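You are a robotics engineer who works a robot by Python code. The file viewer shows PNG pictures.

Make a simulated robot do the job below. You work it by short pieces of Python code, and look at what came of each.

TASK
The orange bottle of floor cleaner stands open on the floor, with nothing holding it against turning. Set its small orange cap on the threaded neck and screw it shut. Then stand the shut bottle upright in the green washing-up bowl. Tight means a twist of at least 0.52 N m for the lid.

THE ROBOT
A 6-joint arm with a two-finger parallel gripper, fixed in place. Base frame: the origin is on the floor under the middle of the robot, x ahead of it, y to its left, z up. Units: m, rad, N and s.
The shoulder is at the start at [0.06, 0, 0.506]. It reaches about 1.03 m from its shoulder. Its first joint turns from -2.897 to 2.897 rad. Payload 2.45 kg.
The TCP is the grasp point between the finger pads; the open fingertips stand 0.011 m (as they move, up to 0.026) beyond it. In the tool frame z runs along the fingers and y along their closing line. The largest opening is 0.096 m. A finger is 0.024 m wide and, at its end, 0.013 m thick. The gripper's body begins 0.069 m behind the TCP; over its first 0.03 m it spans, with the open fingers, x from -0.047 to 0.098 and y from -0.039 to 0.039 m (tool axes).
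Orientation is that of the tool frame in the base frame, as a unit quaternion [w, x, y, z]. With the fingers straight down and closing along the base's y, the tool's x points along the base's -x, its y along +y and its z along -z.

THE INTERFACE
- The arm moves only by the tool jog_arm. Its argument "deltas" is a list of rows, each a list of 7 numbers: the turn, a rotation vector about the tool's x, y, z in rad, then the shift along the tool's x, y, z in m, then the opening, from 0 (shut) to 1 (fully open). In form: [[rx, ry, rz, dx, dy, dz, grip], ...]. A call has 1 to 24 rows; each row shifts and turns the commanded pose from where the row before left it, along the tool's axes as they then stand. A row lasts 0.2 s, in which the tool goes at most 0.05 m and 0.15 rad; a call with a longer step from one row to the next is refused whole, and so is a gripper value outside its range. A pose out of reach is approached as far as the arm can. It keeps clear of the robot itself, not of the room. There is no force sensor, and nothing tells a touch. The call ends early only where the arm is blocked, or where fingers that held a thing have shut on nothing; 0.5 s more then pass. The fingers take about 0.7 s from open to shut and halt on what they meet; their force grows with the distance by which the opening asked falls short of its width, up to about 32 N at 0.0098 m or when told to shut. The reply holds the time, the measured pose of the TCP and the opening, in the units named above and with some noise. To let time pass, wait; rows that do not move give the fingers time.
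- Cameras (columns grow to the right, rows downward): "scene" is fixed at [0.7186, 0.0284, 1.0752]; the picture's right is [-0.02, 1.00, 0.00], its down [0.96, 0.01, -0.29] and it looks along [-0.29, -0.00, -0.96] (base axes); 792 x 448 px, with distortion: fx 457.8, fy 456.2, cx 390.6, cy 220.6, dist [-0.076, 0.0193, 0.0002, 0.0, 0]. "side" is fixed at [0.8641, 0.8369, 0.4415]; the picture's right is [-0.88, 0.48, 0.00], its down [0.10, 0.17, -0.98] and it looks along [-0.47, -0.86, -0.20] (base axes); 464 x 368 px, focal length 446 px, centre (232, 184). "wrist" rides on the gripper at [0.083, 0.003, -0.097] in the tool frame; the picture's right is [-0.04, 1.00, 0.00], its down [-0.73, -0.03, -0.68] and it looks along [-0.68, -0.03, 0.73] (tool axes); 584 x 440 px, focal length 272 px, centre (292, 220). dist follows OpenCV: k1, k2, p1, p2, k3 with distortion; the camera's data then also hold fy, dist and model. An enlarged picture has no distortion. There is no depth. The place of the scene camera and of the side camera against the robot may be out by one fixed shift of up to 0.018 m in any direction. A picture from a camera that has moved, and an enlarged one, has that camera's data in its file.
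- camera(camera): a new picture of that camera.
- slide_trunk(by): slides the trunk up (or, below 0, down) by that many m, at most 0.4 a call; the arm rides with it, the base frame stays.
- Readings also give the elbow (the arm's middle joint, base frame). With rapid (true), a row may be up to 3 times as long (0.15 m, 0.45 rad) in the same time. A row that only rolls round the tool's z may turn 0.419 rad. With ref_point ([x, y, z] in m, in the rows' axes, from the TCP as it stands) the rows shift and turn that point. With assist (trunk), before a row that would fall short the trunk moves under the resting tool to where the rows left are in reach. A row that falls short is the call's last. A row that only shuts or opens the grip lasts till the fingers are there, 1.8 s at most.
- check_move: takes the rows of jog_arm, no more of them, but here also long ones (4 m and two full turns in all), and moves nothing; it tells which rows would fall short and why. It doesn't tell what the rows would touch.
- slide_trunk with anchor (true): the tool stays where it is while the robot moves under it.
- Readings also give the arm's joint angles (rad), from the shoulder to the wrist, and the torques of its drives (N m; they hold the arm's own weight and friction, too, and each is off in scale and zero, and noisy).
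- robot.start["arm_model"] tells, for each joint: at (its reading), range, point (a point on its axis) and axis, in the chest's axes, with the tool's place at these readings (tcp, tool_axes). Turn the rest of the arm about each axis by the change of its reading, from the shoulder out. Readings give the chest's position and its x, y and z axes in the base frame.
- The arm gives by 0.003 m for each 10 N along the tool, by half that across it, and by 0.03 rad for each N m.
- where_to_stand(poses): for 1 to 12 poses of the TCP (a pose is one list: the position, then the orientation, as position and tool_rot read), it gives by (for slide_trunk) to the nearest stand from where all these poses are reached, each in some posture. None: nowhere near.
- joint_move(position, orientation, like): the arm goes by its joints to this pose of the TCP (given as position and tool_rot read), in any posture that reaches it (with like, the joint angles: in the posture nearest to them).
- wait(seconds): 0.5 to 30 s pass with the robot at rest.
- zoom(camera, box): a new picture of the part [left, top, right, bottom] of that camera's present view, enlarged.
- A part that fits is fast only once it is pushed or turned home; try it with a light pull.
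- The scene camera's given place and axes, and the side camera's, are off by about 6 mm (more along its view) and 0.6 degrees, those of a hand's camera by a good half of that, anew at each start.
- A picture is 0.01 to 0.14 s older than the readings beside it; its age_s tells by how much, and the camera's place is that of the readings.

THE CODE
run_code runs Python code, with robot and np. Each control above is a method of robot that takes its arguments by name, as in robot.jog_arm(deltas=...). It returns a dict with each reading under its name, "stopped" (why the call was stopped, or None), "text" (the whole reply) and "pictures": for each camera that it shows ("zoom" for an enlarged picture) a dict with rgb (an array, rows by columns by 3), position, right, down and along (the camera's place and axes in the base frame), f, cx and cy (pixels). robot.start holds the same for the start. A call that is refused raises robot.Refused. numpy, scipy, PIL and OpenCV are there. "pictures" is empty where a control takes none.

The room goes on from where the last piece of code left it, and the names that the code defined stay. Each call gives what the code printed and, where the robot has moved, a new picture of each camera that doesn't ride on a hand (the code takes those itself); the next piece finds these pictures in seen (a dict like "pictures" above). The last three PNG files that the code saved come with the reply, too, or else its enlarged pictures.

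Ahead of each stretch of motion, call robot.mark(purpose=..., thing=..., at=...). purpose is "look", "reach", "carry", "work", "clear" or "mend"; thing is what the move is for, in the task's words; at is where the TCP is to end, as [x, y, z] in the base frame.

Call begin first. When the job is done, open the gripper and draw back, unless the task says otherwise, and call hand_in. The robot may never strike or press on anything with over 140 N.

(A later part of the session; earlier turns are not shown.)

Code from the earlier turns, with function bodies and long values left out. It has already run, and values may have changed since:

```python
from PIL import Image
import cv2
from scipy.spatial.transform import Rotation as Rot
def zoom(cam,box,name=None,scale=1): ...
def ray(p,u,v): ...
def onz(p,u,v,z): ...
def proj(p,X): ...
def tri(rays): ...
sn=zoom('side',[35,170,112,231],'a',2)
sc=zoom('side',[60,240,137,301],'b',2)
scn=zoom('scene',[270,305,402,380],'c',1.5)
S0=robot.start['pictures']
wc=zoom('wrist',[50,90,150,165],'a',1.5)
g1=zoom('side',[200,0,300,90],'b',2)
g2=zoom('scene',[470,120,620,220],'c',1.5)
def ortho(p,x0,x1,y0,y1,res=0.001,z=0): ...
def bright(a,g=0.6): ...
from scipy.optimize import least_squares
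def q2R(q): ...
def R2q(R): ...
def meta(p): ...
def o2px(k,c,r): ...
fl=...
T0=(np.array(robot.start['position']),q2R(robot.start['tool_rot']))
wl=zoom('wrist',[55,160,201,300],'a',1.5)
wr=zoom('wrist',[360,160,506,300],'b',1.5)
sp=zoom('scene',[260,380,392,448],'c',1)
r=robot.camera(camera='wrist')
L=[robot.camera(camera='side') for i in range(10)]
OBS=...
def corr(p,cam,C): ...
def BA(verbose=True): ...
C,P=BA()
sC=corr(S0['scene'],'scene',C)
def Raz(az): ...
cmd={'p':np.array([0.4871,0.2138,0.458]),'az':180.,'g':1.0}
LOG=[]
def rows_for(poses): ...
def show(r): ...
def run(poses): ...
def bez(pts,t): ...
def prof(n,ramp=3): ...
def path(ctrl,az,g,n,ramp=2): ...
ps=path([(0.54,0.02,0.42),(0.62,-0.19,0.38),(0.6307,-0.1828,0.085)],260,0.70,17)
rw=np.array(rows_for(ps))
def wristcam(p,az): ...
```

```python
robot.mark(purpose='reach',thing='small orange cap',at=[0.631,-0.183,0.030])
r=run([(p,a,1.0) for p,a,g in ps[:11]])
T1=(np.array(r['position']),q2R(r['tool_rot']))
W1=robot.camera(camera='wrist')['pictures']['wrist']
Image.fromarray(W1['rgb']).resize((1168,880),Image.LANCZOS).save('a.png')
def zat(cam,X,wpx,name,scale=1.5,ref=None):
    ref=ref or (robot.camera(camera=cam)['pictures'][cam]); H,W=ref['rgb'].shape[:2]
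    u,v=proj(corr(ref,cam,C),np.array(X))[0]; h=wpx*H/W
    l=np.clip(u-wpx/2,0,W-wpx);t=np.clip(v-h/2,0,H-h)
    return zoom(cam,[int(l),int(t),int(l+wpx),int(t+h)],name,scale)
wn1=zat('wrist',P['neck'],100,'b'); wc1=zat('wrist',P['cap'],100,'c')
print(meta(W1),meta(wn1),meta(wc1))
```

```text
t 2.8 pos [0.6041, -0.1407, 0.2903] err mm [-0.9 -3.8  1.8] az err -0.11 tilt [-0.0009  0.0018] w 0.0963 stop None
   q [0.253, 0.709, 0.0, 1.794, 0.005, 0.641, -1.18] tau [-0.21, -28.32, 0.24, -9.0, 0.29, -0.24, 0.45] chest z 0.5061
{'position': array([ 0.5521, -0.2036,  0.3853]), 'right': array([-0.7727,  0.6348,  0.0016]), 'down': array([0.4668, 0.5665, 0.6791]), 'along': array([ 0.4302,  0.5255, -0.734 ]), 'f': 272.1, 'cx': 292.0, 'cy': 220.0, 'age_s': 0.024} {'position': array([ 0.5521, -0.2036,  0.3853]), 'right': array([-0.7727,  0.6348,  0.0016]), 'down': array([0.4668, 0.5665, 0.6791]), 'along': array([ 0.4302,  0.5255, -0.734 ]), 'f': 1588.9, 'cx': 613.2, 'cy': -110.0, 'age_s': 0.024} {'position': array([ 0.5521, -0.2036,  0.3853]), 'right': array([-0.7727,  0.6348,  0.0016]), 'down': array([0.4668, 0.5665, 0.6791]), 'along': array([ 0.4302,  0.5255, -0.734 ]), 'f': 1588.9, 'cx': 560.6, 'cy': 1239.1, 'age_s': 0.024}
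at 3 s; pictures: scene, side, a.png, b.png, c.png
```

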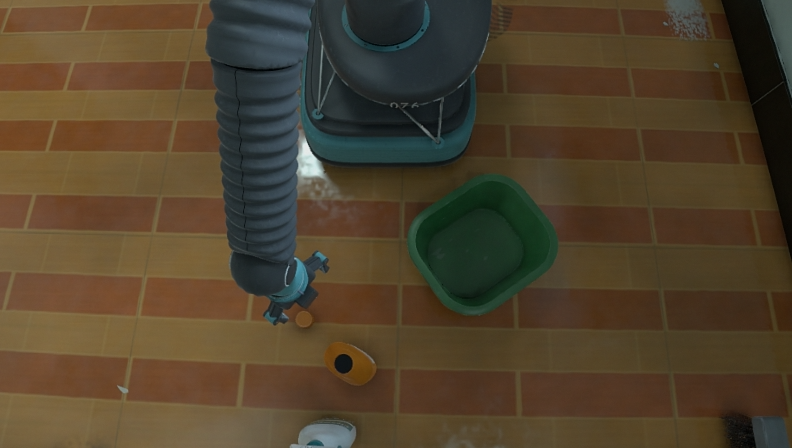

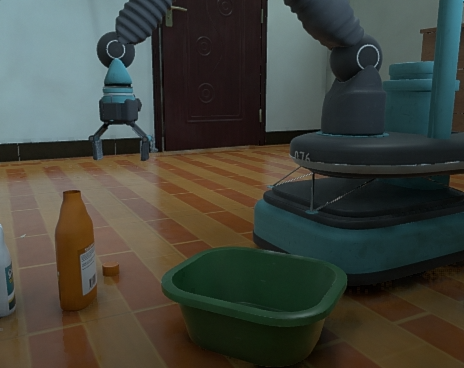

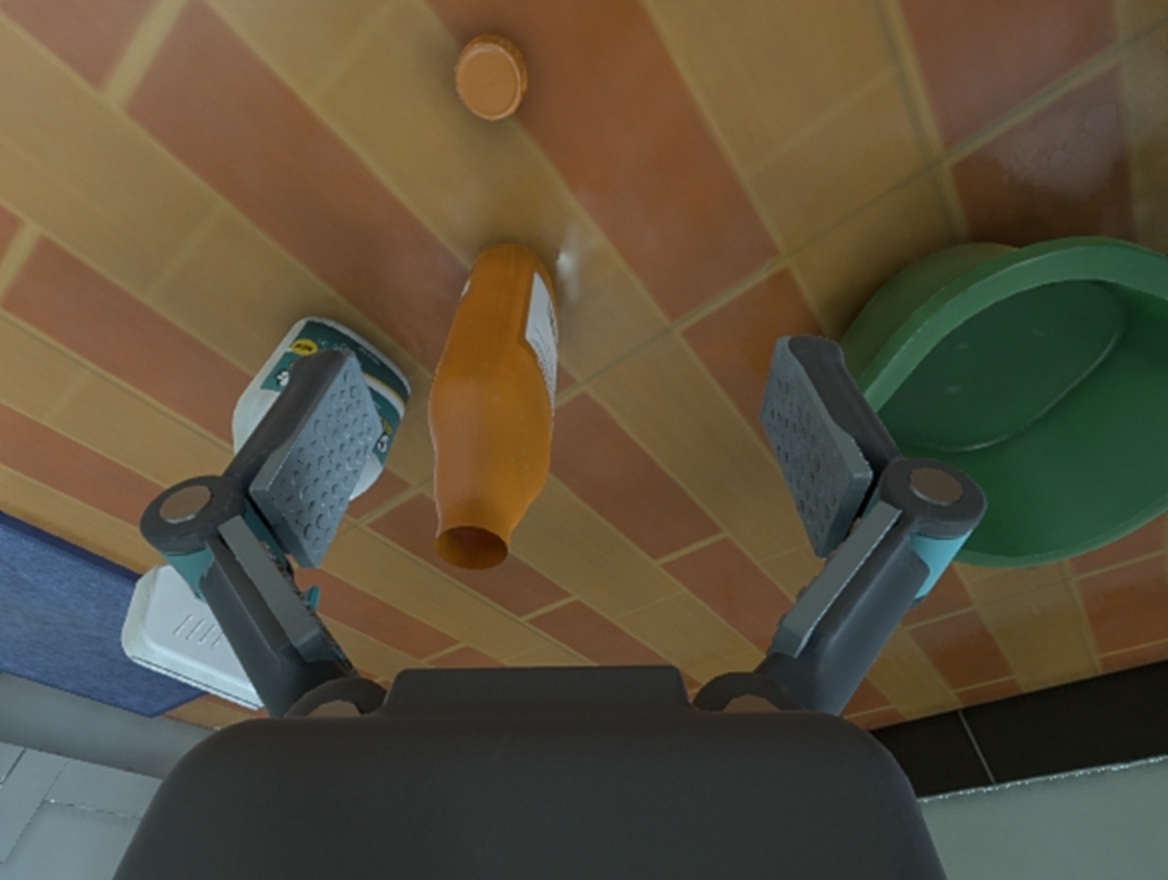

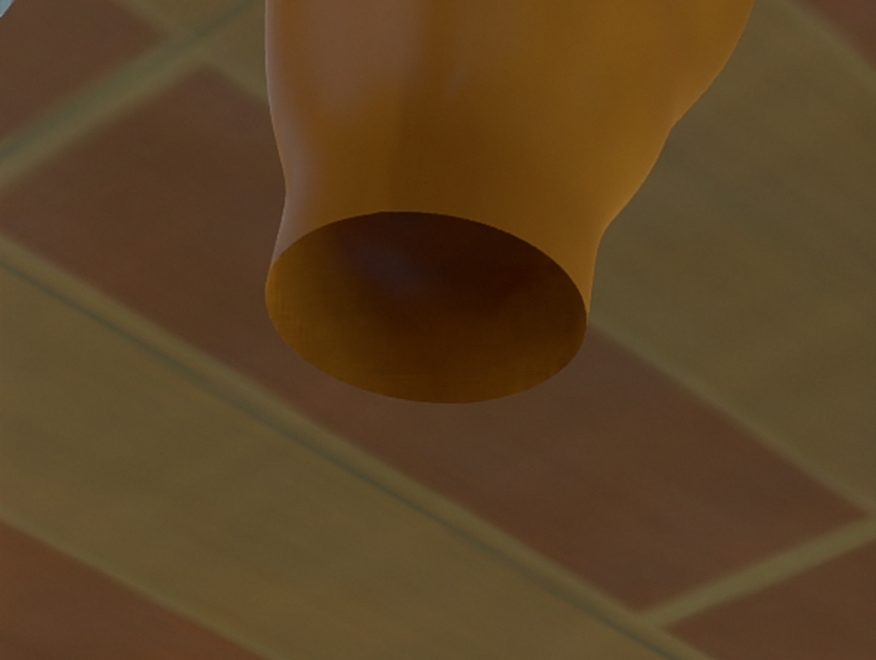

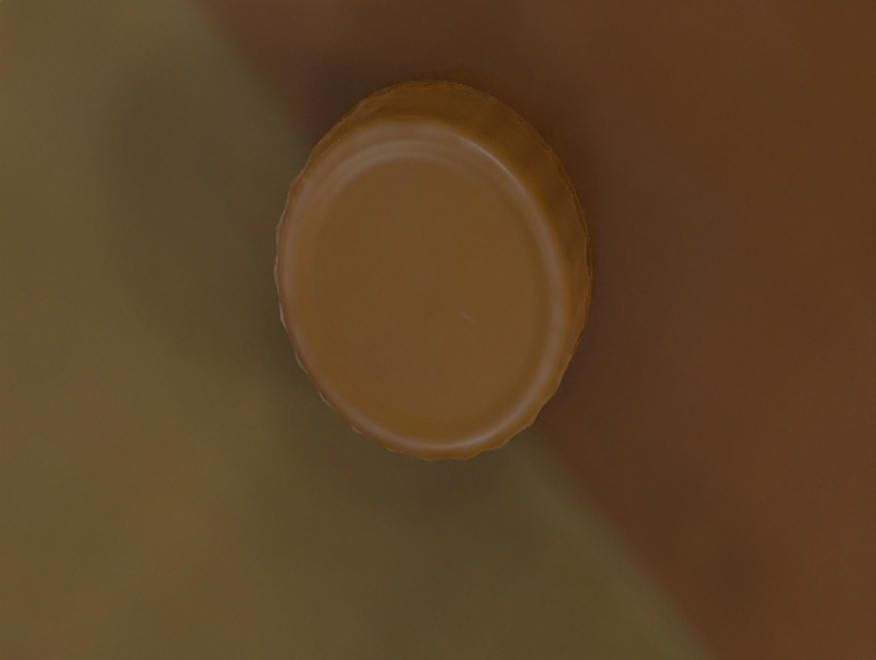

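```python
def camA(p):
    U,_,Vt=np.linalg.svd(np.stack([p['right'],p['down'],p['along']],1));return U@Vt
Rm=T0[1].T@camA(S0['wrist']); tm=T0[1].T@(S0['wrist']['position']-T0[0]); print(Rm.round(4),tm.round(4))
def tool_from(p):
    R=camA(p)@Rm.T; return np.array(p['position'])-R@tm,R
print(tool_from(W1)[0],cmd)
for i in range(4):
    W1=robot.camera(camera='wrist')['pictures']['wrist']; print(W1['position'],W1['along'],tool_from(W1)[0].round(4),tool_from(W1)[1][:,2].round(4))
wn1=zat('wrist',P['neck'],100,'a',1); wc1=zat('wrist',P['cap'],100,'a',1)
Image.fromarray(np.hstack([wn1['rgb'],wc1['rgb']])).save('a.png')
Image.fromarray(bright(ortho(W1,0.2,0.95,-0.6,0.6))).save('b.png')
gs=zat('side',cmd['p']+[0,0,.03],78,'c',2); gsc=zat('scene',cmd['p']+[0,0,.03],150,'c',1)
im=np.zeros((736+447,928,3),np.uint8); im[:736]=cv2.resize(gs['rgb'],None,fx=2,fy=2,interpolation=cv2.INTER_CUBIC); im[736:,:792]=gsc['rgb'][:447]
Image.fromarray(bright(im)).save('c.png')
```

```text
[[-3.910e-02 -7.358e-01 -6.761e-01]
 [ 9.992e-01 -2.910e-02 -2.610e-02]
 [-5.000e-04 -6.766e-01  7.364e-01]] [ 0.0815  0.004  -0.0966]
[ 0.60465614 -0.14073667  0.28901966] {'p': array([ 0.60496288, -0.13694033,  0.28847692]), 'az': np.float64(232.98701298701297), 'g': 1.0}
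[ 0.5521 -0.2036  0.3853] [ 0.4302  0.5255 -0.734 ] [ 0.6047 -0.1407  0.289 ] [ 0.0013  0.0034 -1.    ]
[ 0.5521 -0.2036  0.3853] [ 0.4302  0.5255 -0.734 ] [ 0.6047 -0.1407  0.289 ] [ 0.0013  0.0034 -1.    ]
[ 0.5521 -0.2036  0.3853] [ 0.4302  0.5255 -0.734 ] [ 0.6047 -0.1407  0.289 ] [ 0.0013  0.0034 -1.    ]
[ 0.5521 -0.2036  0.3853] [ 0.4302  0.5255 -0.734 ] [ 0.6047 -0.1407  0.289 ] [ 0.0013  0.0034 -1.    ]
at 3 s; pictures: a.png, b.png, c.png
```

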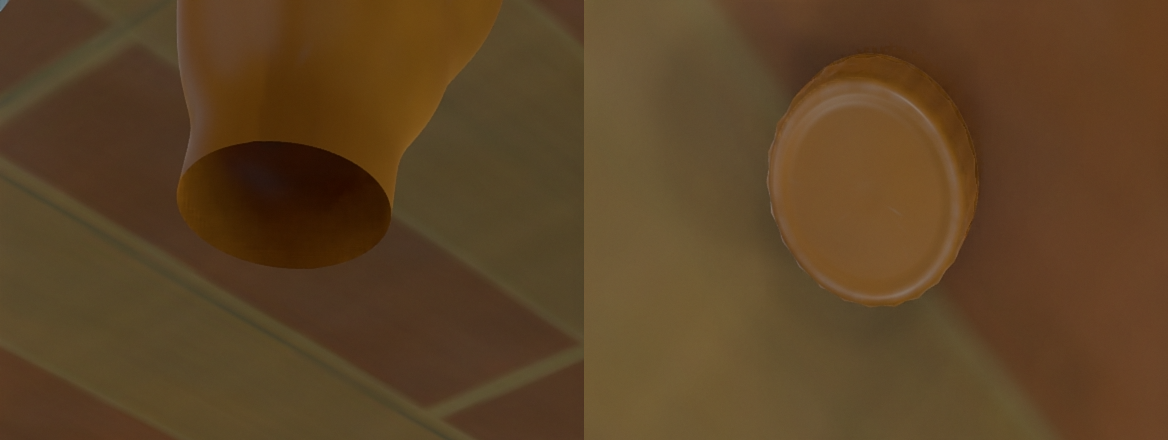

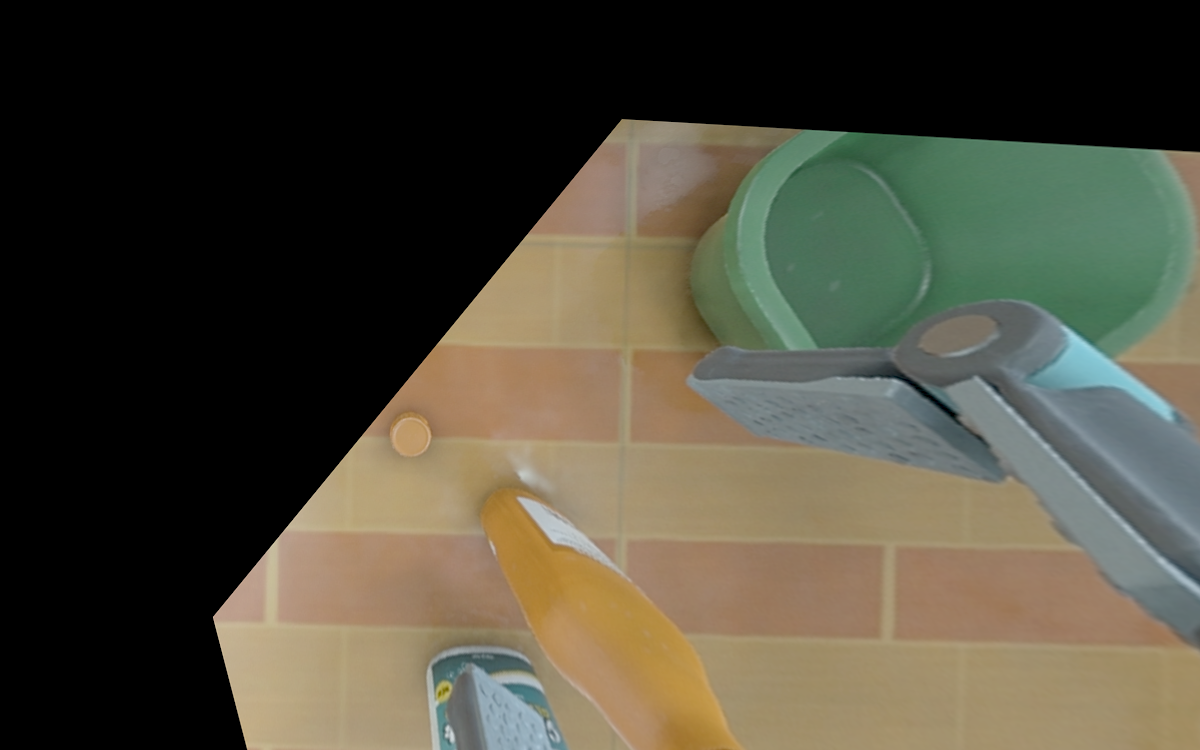

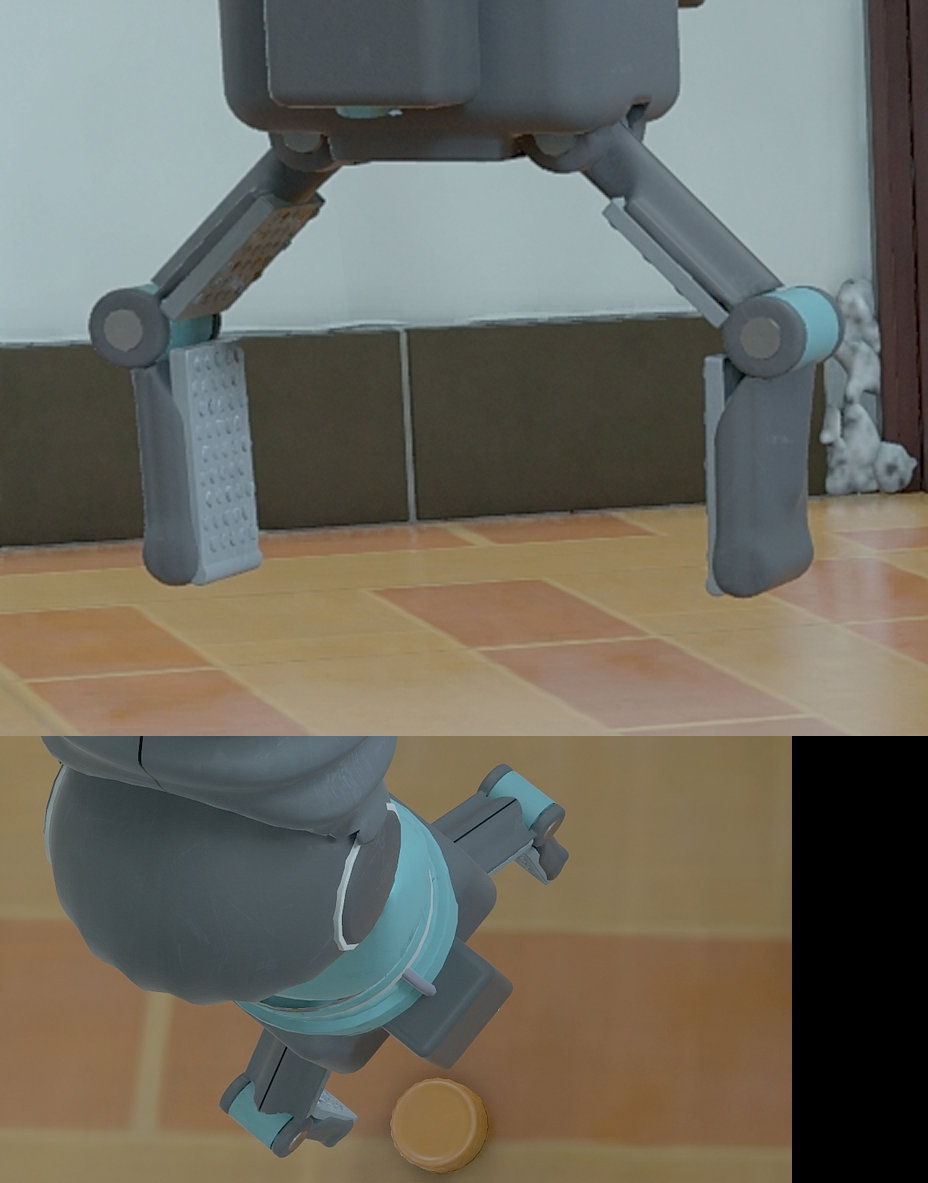

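```python
AM=robot.start['arm_model']
def FK(q,chest=(0,0,0.5061),jac=False):
    R=np.eye(3);t=np.zeros(3);J=[]
    for i in range(7):
        a=np.array(AM['axis'][i]);p=np.array(AM['point'][i])
        J.append((R@a,R@p+t))
        if np.linalg.norm(a)<.5: continue
        Ri=Rot.from_rotvec(a/np.linalg.norm(a)*(q[i]-AM['at'][i])).as_matrix()
        t=t+R@(p-Ri@p);R=R@Ri
    X=R@AM['tcp']+t
    if jac: return np.array([np.r_[np.cross(a,X-p),a] for a,p in J]).T
    return X+chest,R@np.array(AM['tool_axes']).T
X,R=FK(r['joint angles']);print(X,R[:,2],np.degrees(np.arctan2(R[1,0],R[0,0]))%360, r['chest position'],r['chest axes'])
T1=((X+T1[0]+tool_from(W1)[0])/3,Raz(233))
def o2(p,c,r): return proj(p,np.array([0.2+r*.001,-0.6+c*.001,0]))[0]
for n,c in {'F':(624,442),'G':(621,539),'D':(271,622),'I':(889,545),'J':(887,638)}.items(): OBS.append(('wrist',meta(W1),'f'+n,o2(W1,*c),0.8,None))
OBS+=[('wrist',meta(wn1),'neck',np.array([284,208.]),6,None),('wrist',meta(wc1),'cap',np.array([282,198.]),5,None),
('side',meta(gs),'tO:--',np.array([123,328])/2,2.5,T1),('side',meta(gs),'tO:-+',np.array([760,338])/2,2.5,T1),
('scene',meta(gsc),'tO:--',np.array([298,1139-736.]),2.5,T1),('scene',meta(gsc),'tO:-+',np.array([551,827-736.]),2.5,T1)]
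C,P=BA()
```

```text
[ 0.6040993  -0.14007362  0.28982934] [-0.00154468  0.0036216  -0.99999226] 232.88149104527827 [0.0002, -0.0011, 0.5061] [[1.0, 0.0, -0.0001], [0.0, 1.0, 0.0], [0.0001, 0.0, 1.0]]
cost 13.783447593067518 67
scene [-0.0024 -0.0003 -0.0044  0.0008 -0.0114  0.0145]
side [ 0.0017  0.0039 -0.0027 -0.0031 -0.0009 -0.0003]
wrist [ 0.0037  0.0026  0.      0.0016 -0.0018 -0.0008]
sh [-0.0028 -0.0007 -0.0109]
cap [ 0.6308 -0.187   0.0236] [0.0006 0.0008 0.0007]
neck [ 0.7248 -0.0706  0.2344] [0.0005 0.0006 0.0008]
tO [ 0.0132  0.0613 -0.0389] [0.0007 0.0003 0.001 ]
at 3 s; pictures: none, as the robot has not moved
```

```python
robot.mark(purpose='reach',thing='small orange cap',at=[0.631,-0.187,0.030])
ps=path([(0.625,-0.18,0.22),(0.6308,-0.187,0.16),(0.6308,-0.187,0.062)],260,0.66,8)
r=run(ps)
print(FK(r['joint angles'],(0,0,r['chest position'][2]))[0])
W2=robot.camera(camera='wrist')['pictures']['wrist'];print(tool_from(W2)[0])
Image.fromarray(W2['rgb']).resize((1168,880),Image.LANCZOS).save('a.png')
wc2=zat('wrist',P['cap'],146,'b'); gs2=zat('side',cmd['p']+[0,0,-.01],90,'c',2)
```

```text
t 5.2 pos [0.6301, -0.1863, 0.0616] err mm [-0.7  0.7 -0.4] az err -0.07 tilt [-0.0028  0.0002] w 0.0626 stop None
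   q [0.316, 1.21, 0.0, 1.503, -0.002, 0.429, -1.709] tau [0.55, -34.13, 0.27, -6.75, -0.02, -0.21, 0.63] chest z 0.5061
[ 0.62962541 -0.18647212  0.06139105]
[ 0.63138743 -0.18789877  0.06231853]
at 5 s; pictures: scene, side, a.png, b.png, c.png
```

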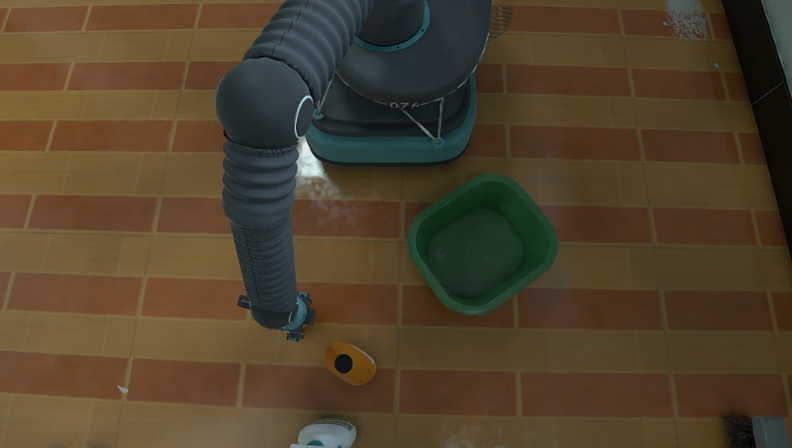

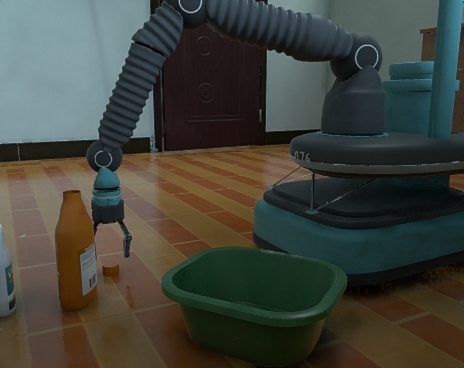

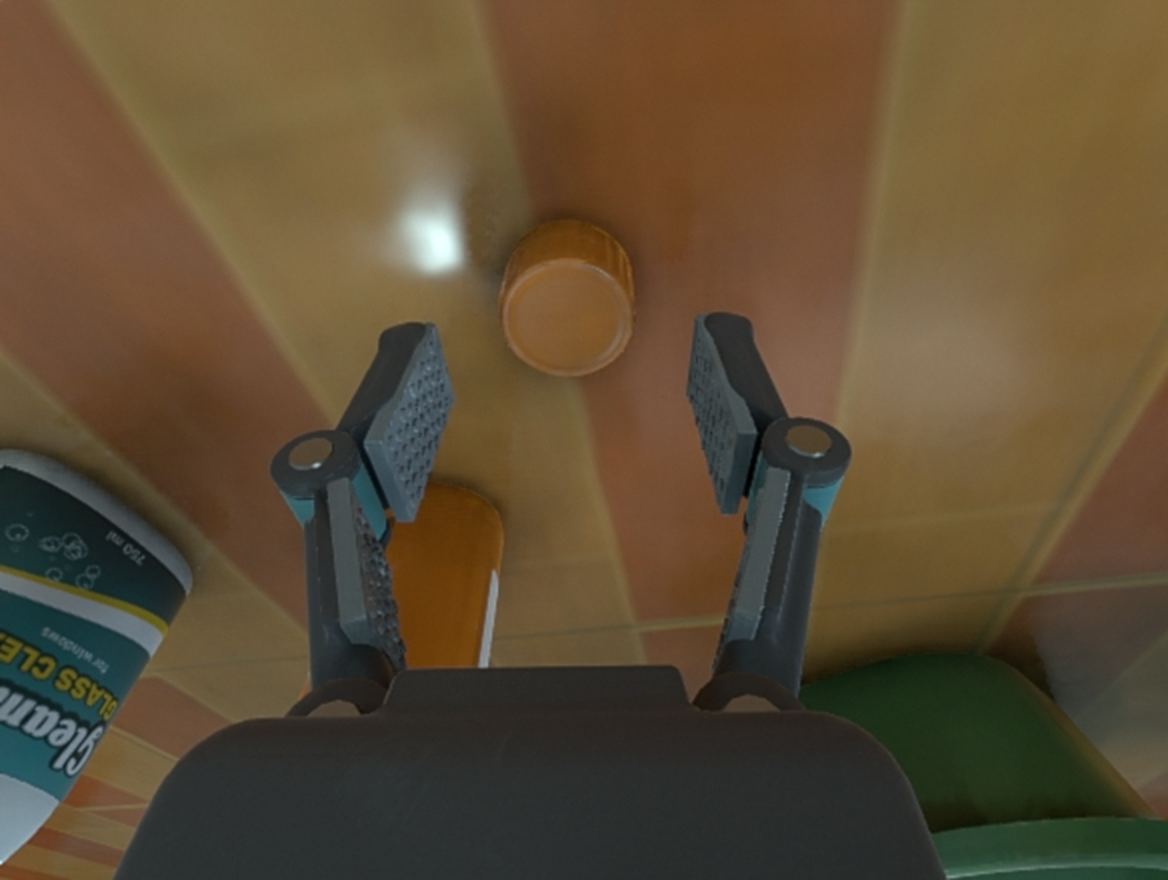

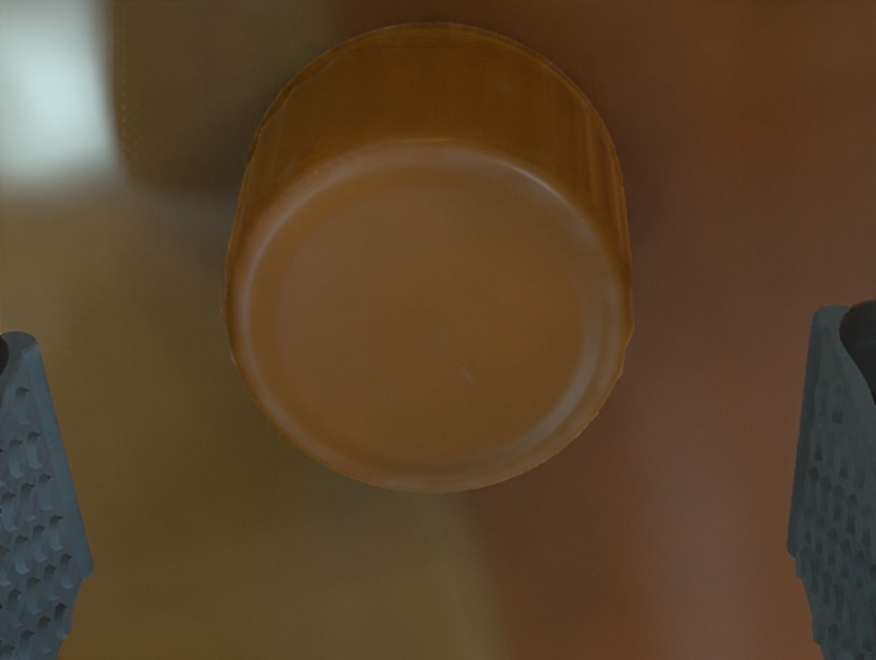

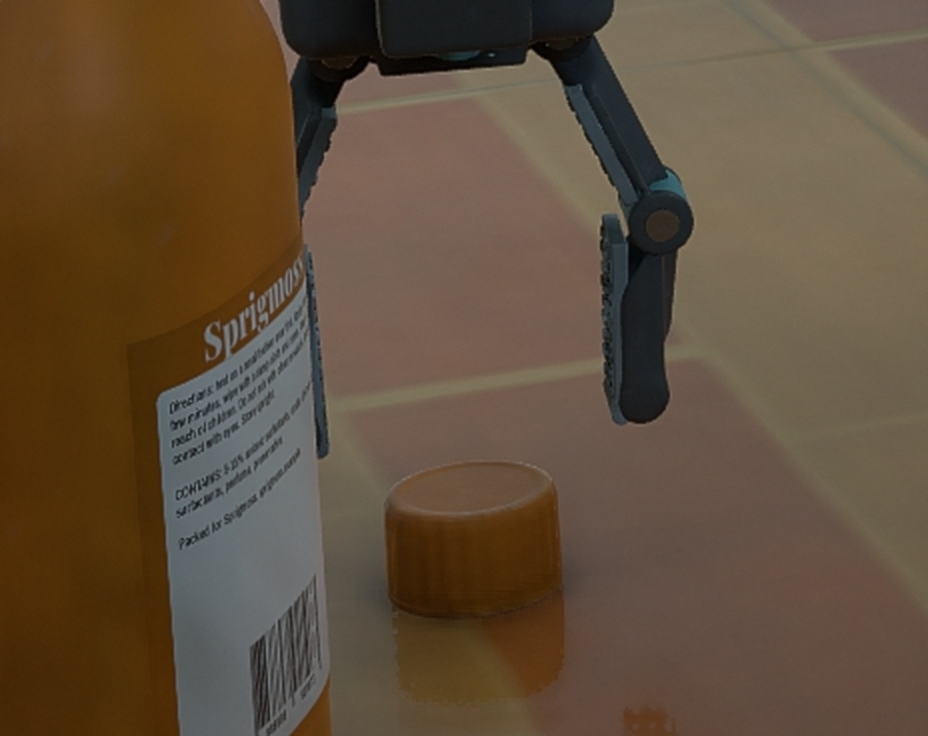

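```python
def Tr(r):
    X,R=FK(r['joint angles'],(0,0,r['chest position'][2])); return X,R
def wfix(p,T):
    q=dict(p);q['position']=T[0]+T[1]@tm; q['right'],q['down'],q['along']=(T[1]@Rm).T; return q
T0f=Tr(robot.start);T1f=Tr(LOG[0][1]);T2f=Tr(r)
N=[]
for cam,m,n,uv,s,T in OBS:
    if cam=='wrist': m=wfix(m,T0f if m['position'][1]>0 else T1f)
    if T is not None: T=T0f if T[0][1]>0 else T1f
    N.append((cam,m,n,uv,s,T))
OBS=N
OBS+=[('wrist',wfix(meta(wc2),T2f),'cap',np.array([429,318])/1.5,3,None),
('wrist',wfix(meta(W2),T2f),'tM:+-',np.array([311,453])/2,1,T2f),('wrist',wfix(meta(W2),T2f),'tM:++',np.array([809,439])/2,1,T2f),
('side',meta(gs2),'tM:-+',np.array([661,225])/2,1.5,T2f)]
for n,c in {'+-':(33,337),'--':(92,575),'++':(818,310),'-+':(787,555)}.items(): OBS.append(('wrist',wfix(meta(wc2),T2f),'tT:'+n,np.array(c)/1.5,4,T2f))
OBS+=[('side',meta(gs2),'tT:-+',np.array([615,423])/2,1.5,T2f),('side',meta(gs2),'tT:--',np.array([327,456])/2,1.5,T2f)]
C,P=BA()
print('cap in tool',T2f[1].T@(P['cap']-T2f[0]))
def circ(c,rad,n=72):
    a=np.linspace(0,2*np.pi,n,endpoint=False);return np.array(c)+rad*np.stack([np.cos(a),np.sin(a),0*a],1)
def overlay(p,cam,sets,name,scale=2,T=None):
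    q=corr(wfix(p,T) if T else p,cam,C); im=cv2.resize(bright(p['rgb'],.7),None,fx=scale,fy=scale,interpolation=cv2.INTER_CUBIC)
    for X,col in sets:
        for u,v in proj(q,X): cv2.circle(im,(int(round(u*scale)),int(round(v*scale))),1,col,-1)
    Image.fromarray(im).save(name+'.png')
c=P['cap'];sets=[(circ([c[0],c[1],0],.0195),(0,255,0)),(circ([c[0],c[1],.0215],.0195),(0,255,255))]
overlay(wc2,'wrist',sets,'a',2,T2f);overlay(gs2,'side',sets,'b',2)
```

```text
cost 17.79154593591655 81
scene [-0.001   0.0017 -0.0031  0.0047 -0.0152  0.013 ]
side [ 0.0025  0.0029  0.0024 -0.0019 -0.0021 -0.0024]
wrist [ 0.0037  0.0016  0.0005  0.0018 -0.0021 -0.0032]
sh [-0.0021  0.0004 -0.0127]
cap [ 0.6297 -0.1881  0.0229] [0.0003 0.0004 0.0007]
neck [ 0.7239 -0.0703  0.2339] [0.0004 0.0005 0.0007]
tM [ 0.0139  0.0444 -0.0266] [0.001  0.0006 0.001 ]
tO [ 0.0136  0.0611 -0.0381] [0.0006 0.0003 0.0008]
tT [0.0125 0.0318 0.0201] [0.0003 0.0003 0.0006]
cap in tool [ 0.00159129 -0.00042638  0.03852909]
at 5 s; pictures: a.png, b.png
```

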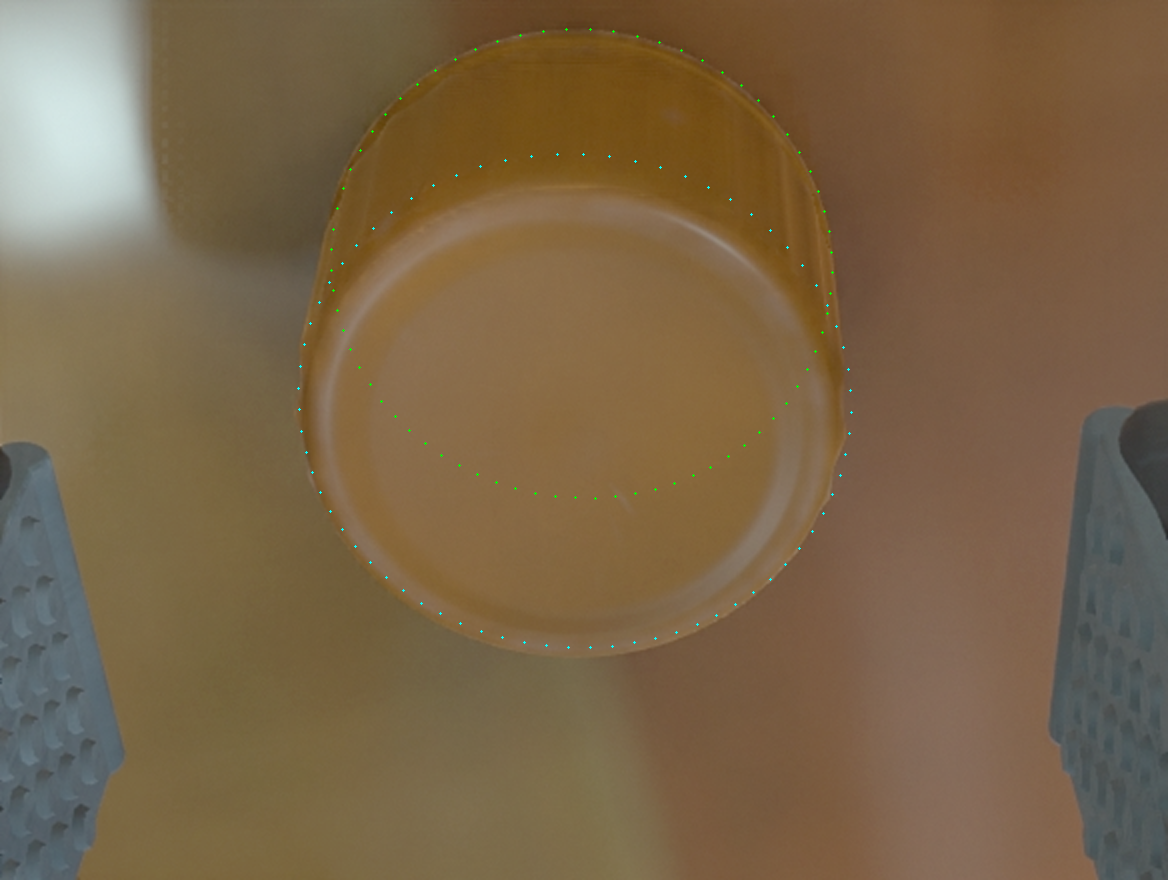

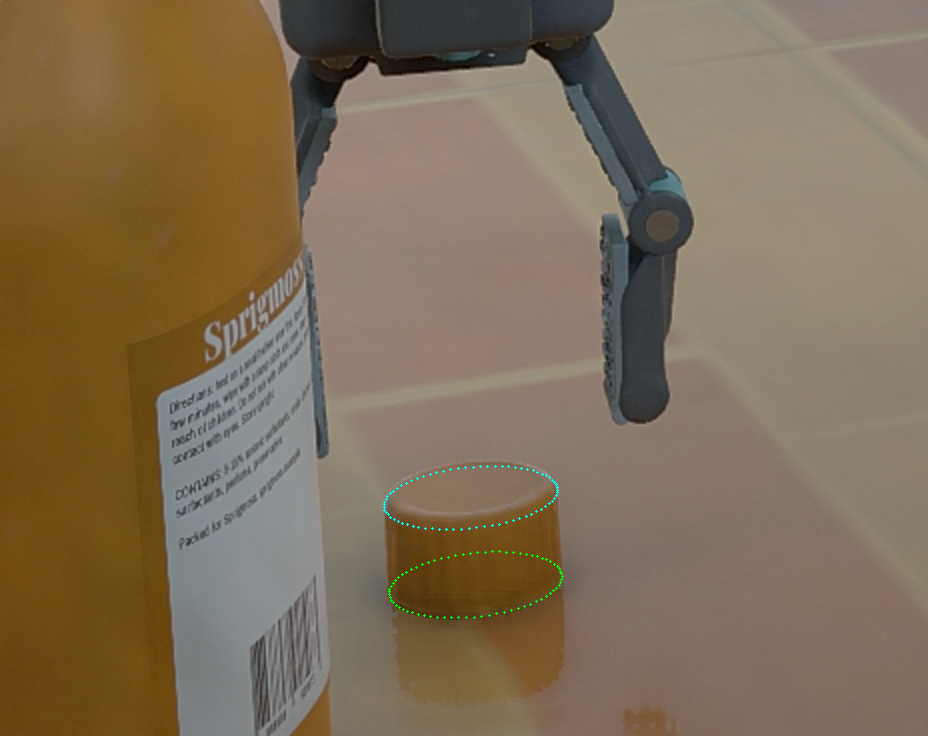

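```python
robot.mark(purpose='reach',thing='small orange cap',at=[0.630,-0.188,0.031])
g=np.array([0.6303,-0.1882,0.031])
ps=path([g],260,0.52,4)+[(g,260,0.0)]
r=run(ps);T3=Tr(r);print(T3[0])
W3=robot.camera(camera='wrist')['pictures']['wrist']
wc3=zat('wrist',P['cap'],170,'b'); gs3=zat('side',cmd['p']+[0,0,.0],90,'c',2)
overlay(wc3,'wrist',sets,'b',2,T3)
```

```text
t 7.2 pos [0.6319, -0.1882, 0.0308] err mm [ 1.6  0.  -0.2] az err -0.07 tilt [-0.0028  0.0002] w 0.0398 stop None
   q [0.319, 1.278, 0.0, 1.449, 0.002, 0.415, -1.716] tau [0.23, -33.91, 0.16, -7.41, 0.02, -0.26, 0.5] chest z 0.5061
[ 0.63091248 -0.18840229  0.03102458]
at 7 s; pictures: scene, side, c.png, b.png
```

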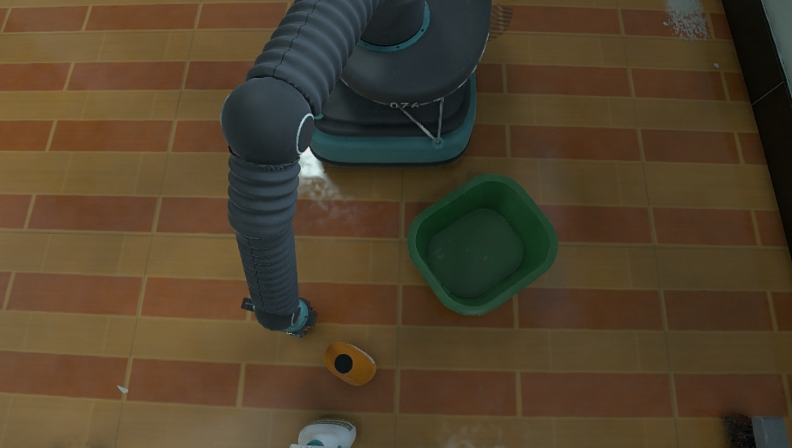

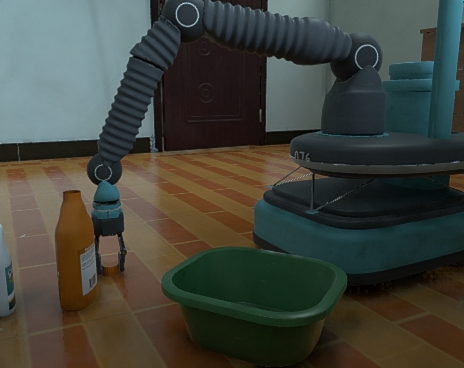

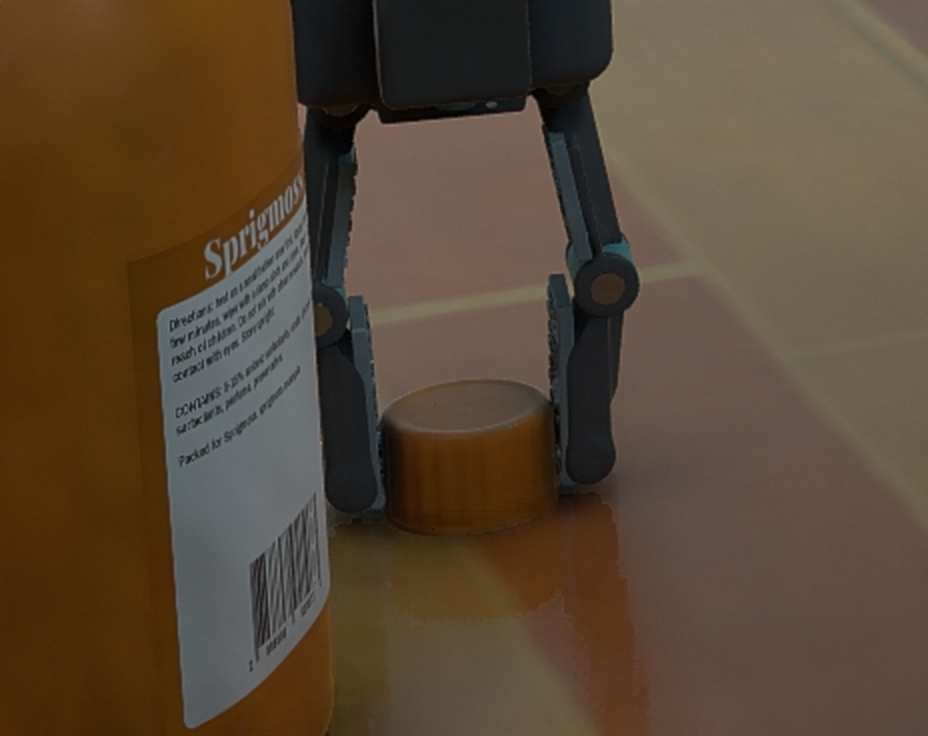

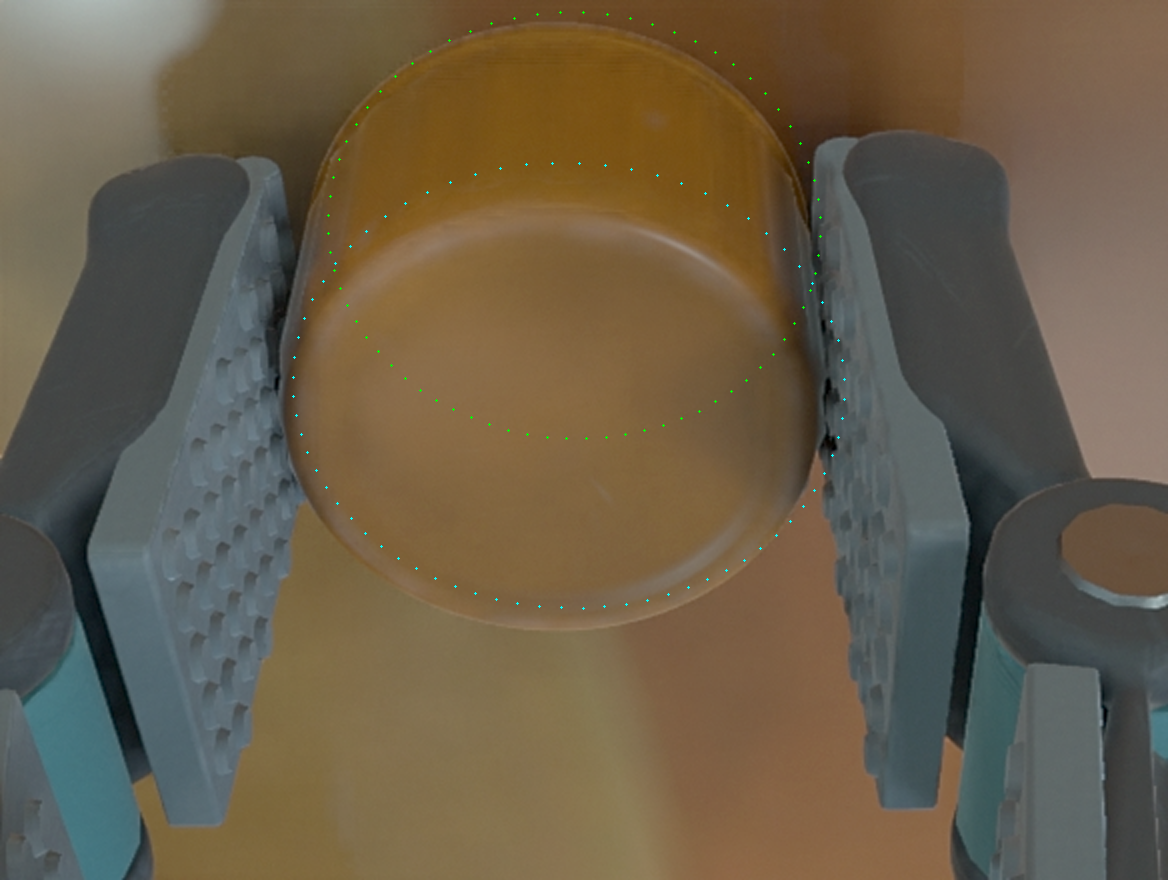

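```python
nk=P['neck'].copy()
ps=path([(0.63,-0.188,0.28),(0.635,-0.182,0.37),(nk[0],nk[1],0.345),(nk[0],nk[1],0.277)],340,0.0,13,ramp=3)
for p,a,g_ in ps: print(p.round(3),round(a),np.linalg.norm(p[:2]-nk[:2]).round(3))
rw=np.array(rows_for(ps)); print(np.linalg.norm(rw[:,3:6],axis=1).max(),np.abs(rw[:,2]).max())
ck=robot.check_move(deltas=rw.tolist())['text'];print(ck)
ok=all(p[2]>0.275 or np.linalg.norm(p[:2]-nk[:2])>0.10 for p,a,g_ in ps)
if ok and 'every row' in ck:
    robot.mark(purpose='carry',thing='small orange cap',at=[float(nk[0]),float(nk[1]),0.25])
    r=run(ps);T4=Tr(r);print(T4[0])
    wn4=zat('wrist',nk+[0,0,.008],170,'a'); gs4=zat('side',nk+[0,0,.015],78,'b',2)
    def sets_at(T): 
        cb=T[0]+T[1]@[0,0,.031]
        return [(circ(P['neck'],.0168),(255,0,0)),(circ(cb,.0195),(0,255,0))]
    overlay(wn4,'wrist',sets_at(T4),'a',2,T4);overlay(gs4,'side',sets_at(T4),'b',2)
```

```text
[ 0.63  -0.188  0.043] 262 0.151
[ 0.63  -0.188  0.066] 267 0.15
[ 0.631 -0.188  0.101] 273 0.15
[ 0.631 -0.187  0.142] 281 0.149
[ 0.633 -0.185  0.183] 288 0.146
[ 0.636 -0.181  0.223] 296 0.141
[ 0.642 -0.173  0.263] 304 0.132
[ 0.653 -0.16   0.299] 312 0.114
[ 0.672 -0.135  0.325] 319 0.083
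[ 0.697 -0.104  0.326] 327 0.043
[ 0.716 -0.081  0.308] 333 0.013
[ 0.723 -0.072  0.289] 338 0.002
[ 0.724 -0.07   0.277] 340 0.0
0.04082036164979999 0.13388827138586654
every row is in reach
t 10.3 pos [0.7241, -0.0708, 0.2767] err mm [ 0.2 -0.5 -0.3] az err 0.08 tilt [-0.0007 -0.0039] w 0.0398 stop None
   q [0.105, 0.923, 0.0, 1.381, -0.003, 0.84, -2.897] tau [0.4, -33.55, 0.25, -9.61, 0.01, -0.24, 0.52] chest z 0.5061
[ 0.72381384 -0.0705138   0.27651935]
at 10 s; pictures: scene, side, a.png, b.png
```

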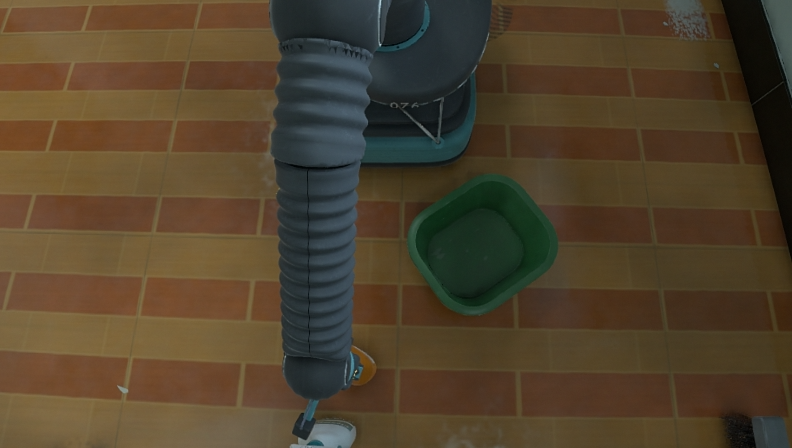

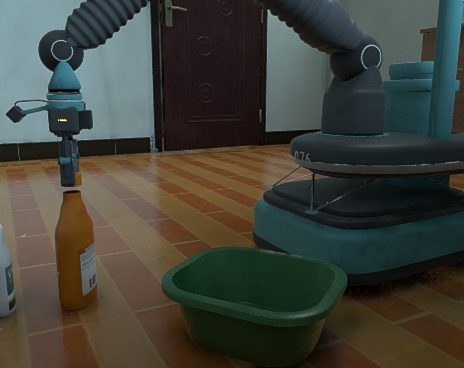

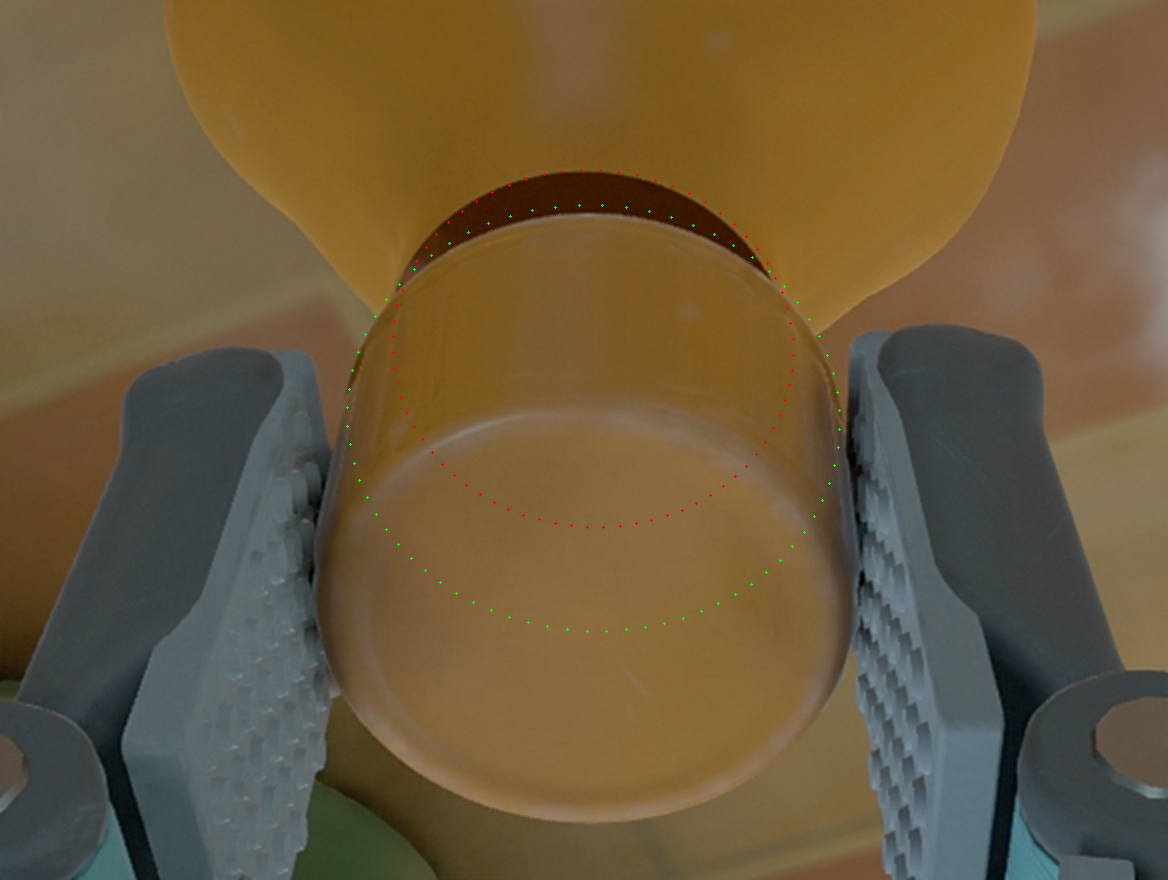

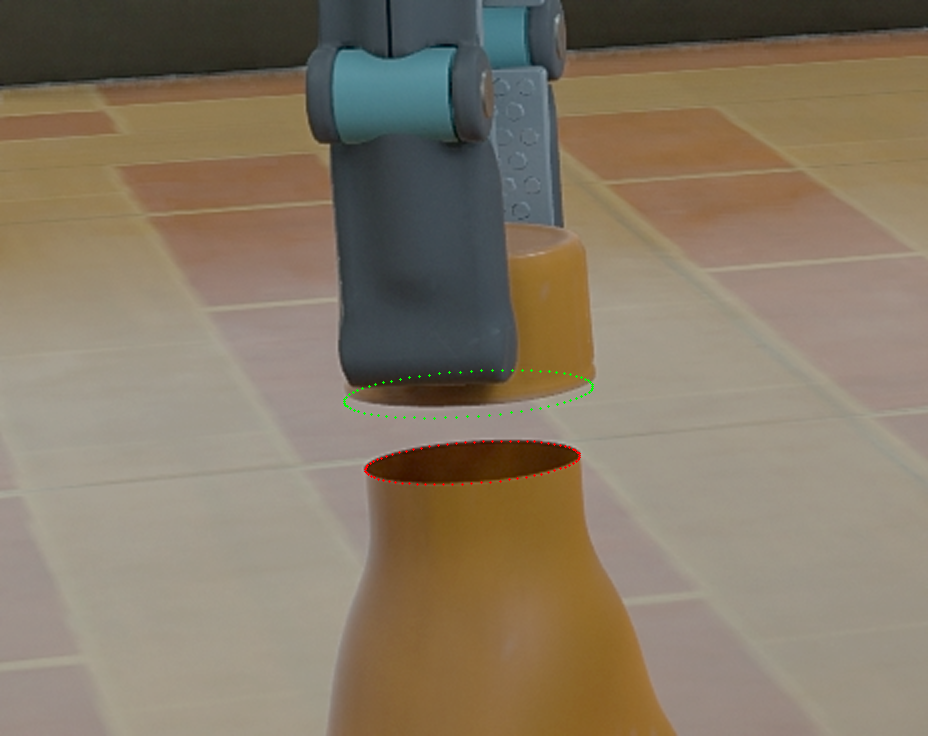

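```python
tau0=np.array(r['joint torques'])
def wrench(r):
    J=FK(r['joint angles'],jac=True); d=np.array(r['joint torques'])-tau0
    # force on the tool from the world (joints 1,2,4,5,6)
    idx=[0,1,3,4,5]; A=-J[:3].T[idx]; b=d[idx]-(-J[5][idx])*d[6]
    F=np.linalg.lstsq(A,b,rcond=None)[0]
    X,R=Tr(r); az=np.degrees(np.arctan2(R[1,0],R[0,0]))
    print('   F',F.round(1),'tau7',round(d[6],2),'FK',X.round(4),'FKerr mm',((X-cmd['p'])*1e3).round(1),'az lag',round((az-cmd['az']+180)%360-180,2)); return F,d[6]
xy=np.array([0.7239,-0.0703])
r=run(path([(*xy,0.2595)],340,0,4));F,t7=wrench(r)
gs5=zat('side',nk+[0,0,.015],78,'b',2)
```

```text
t 11.3 pos [0.7246, -0.0705, 0.2608] err mm [ 0.7 -0.2  1.3] az err 0.08 tilt [-0.0023 -0.0016] w 0.0398 stop None
   q [0.106, 0.948, 0.0, 1.377, -0.002, 0.819, -2.897] tau [0.23, -29.73, -0.03, -8.67, 0.03, -0.52, 0.53] chest z 0.5062
   F [-2.  -0.   6.4] tau7 0.01 FK [ 0.7243 -0.0711  0.2612] FKerr mm [ 0.4 -0.8  1.7] az lag -0.01
at 11 s; pictures: scene, side, b.png
```

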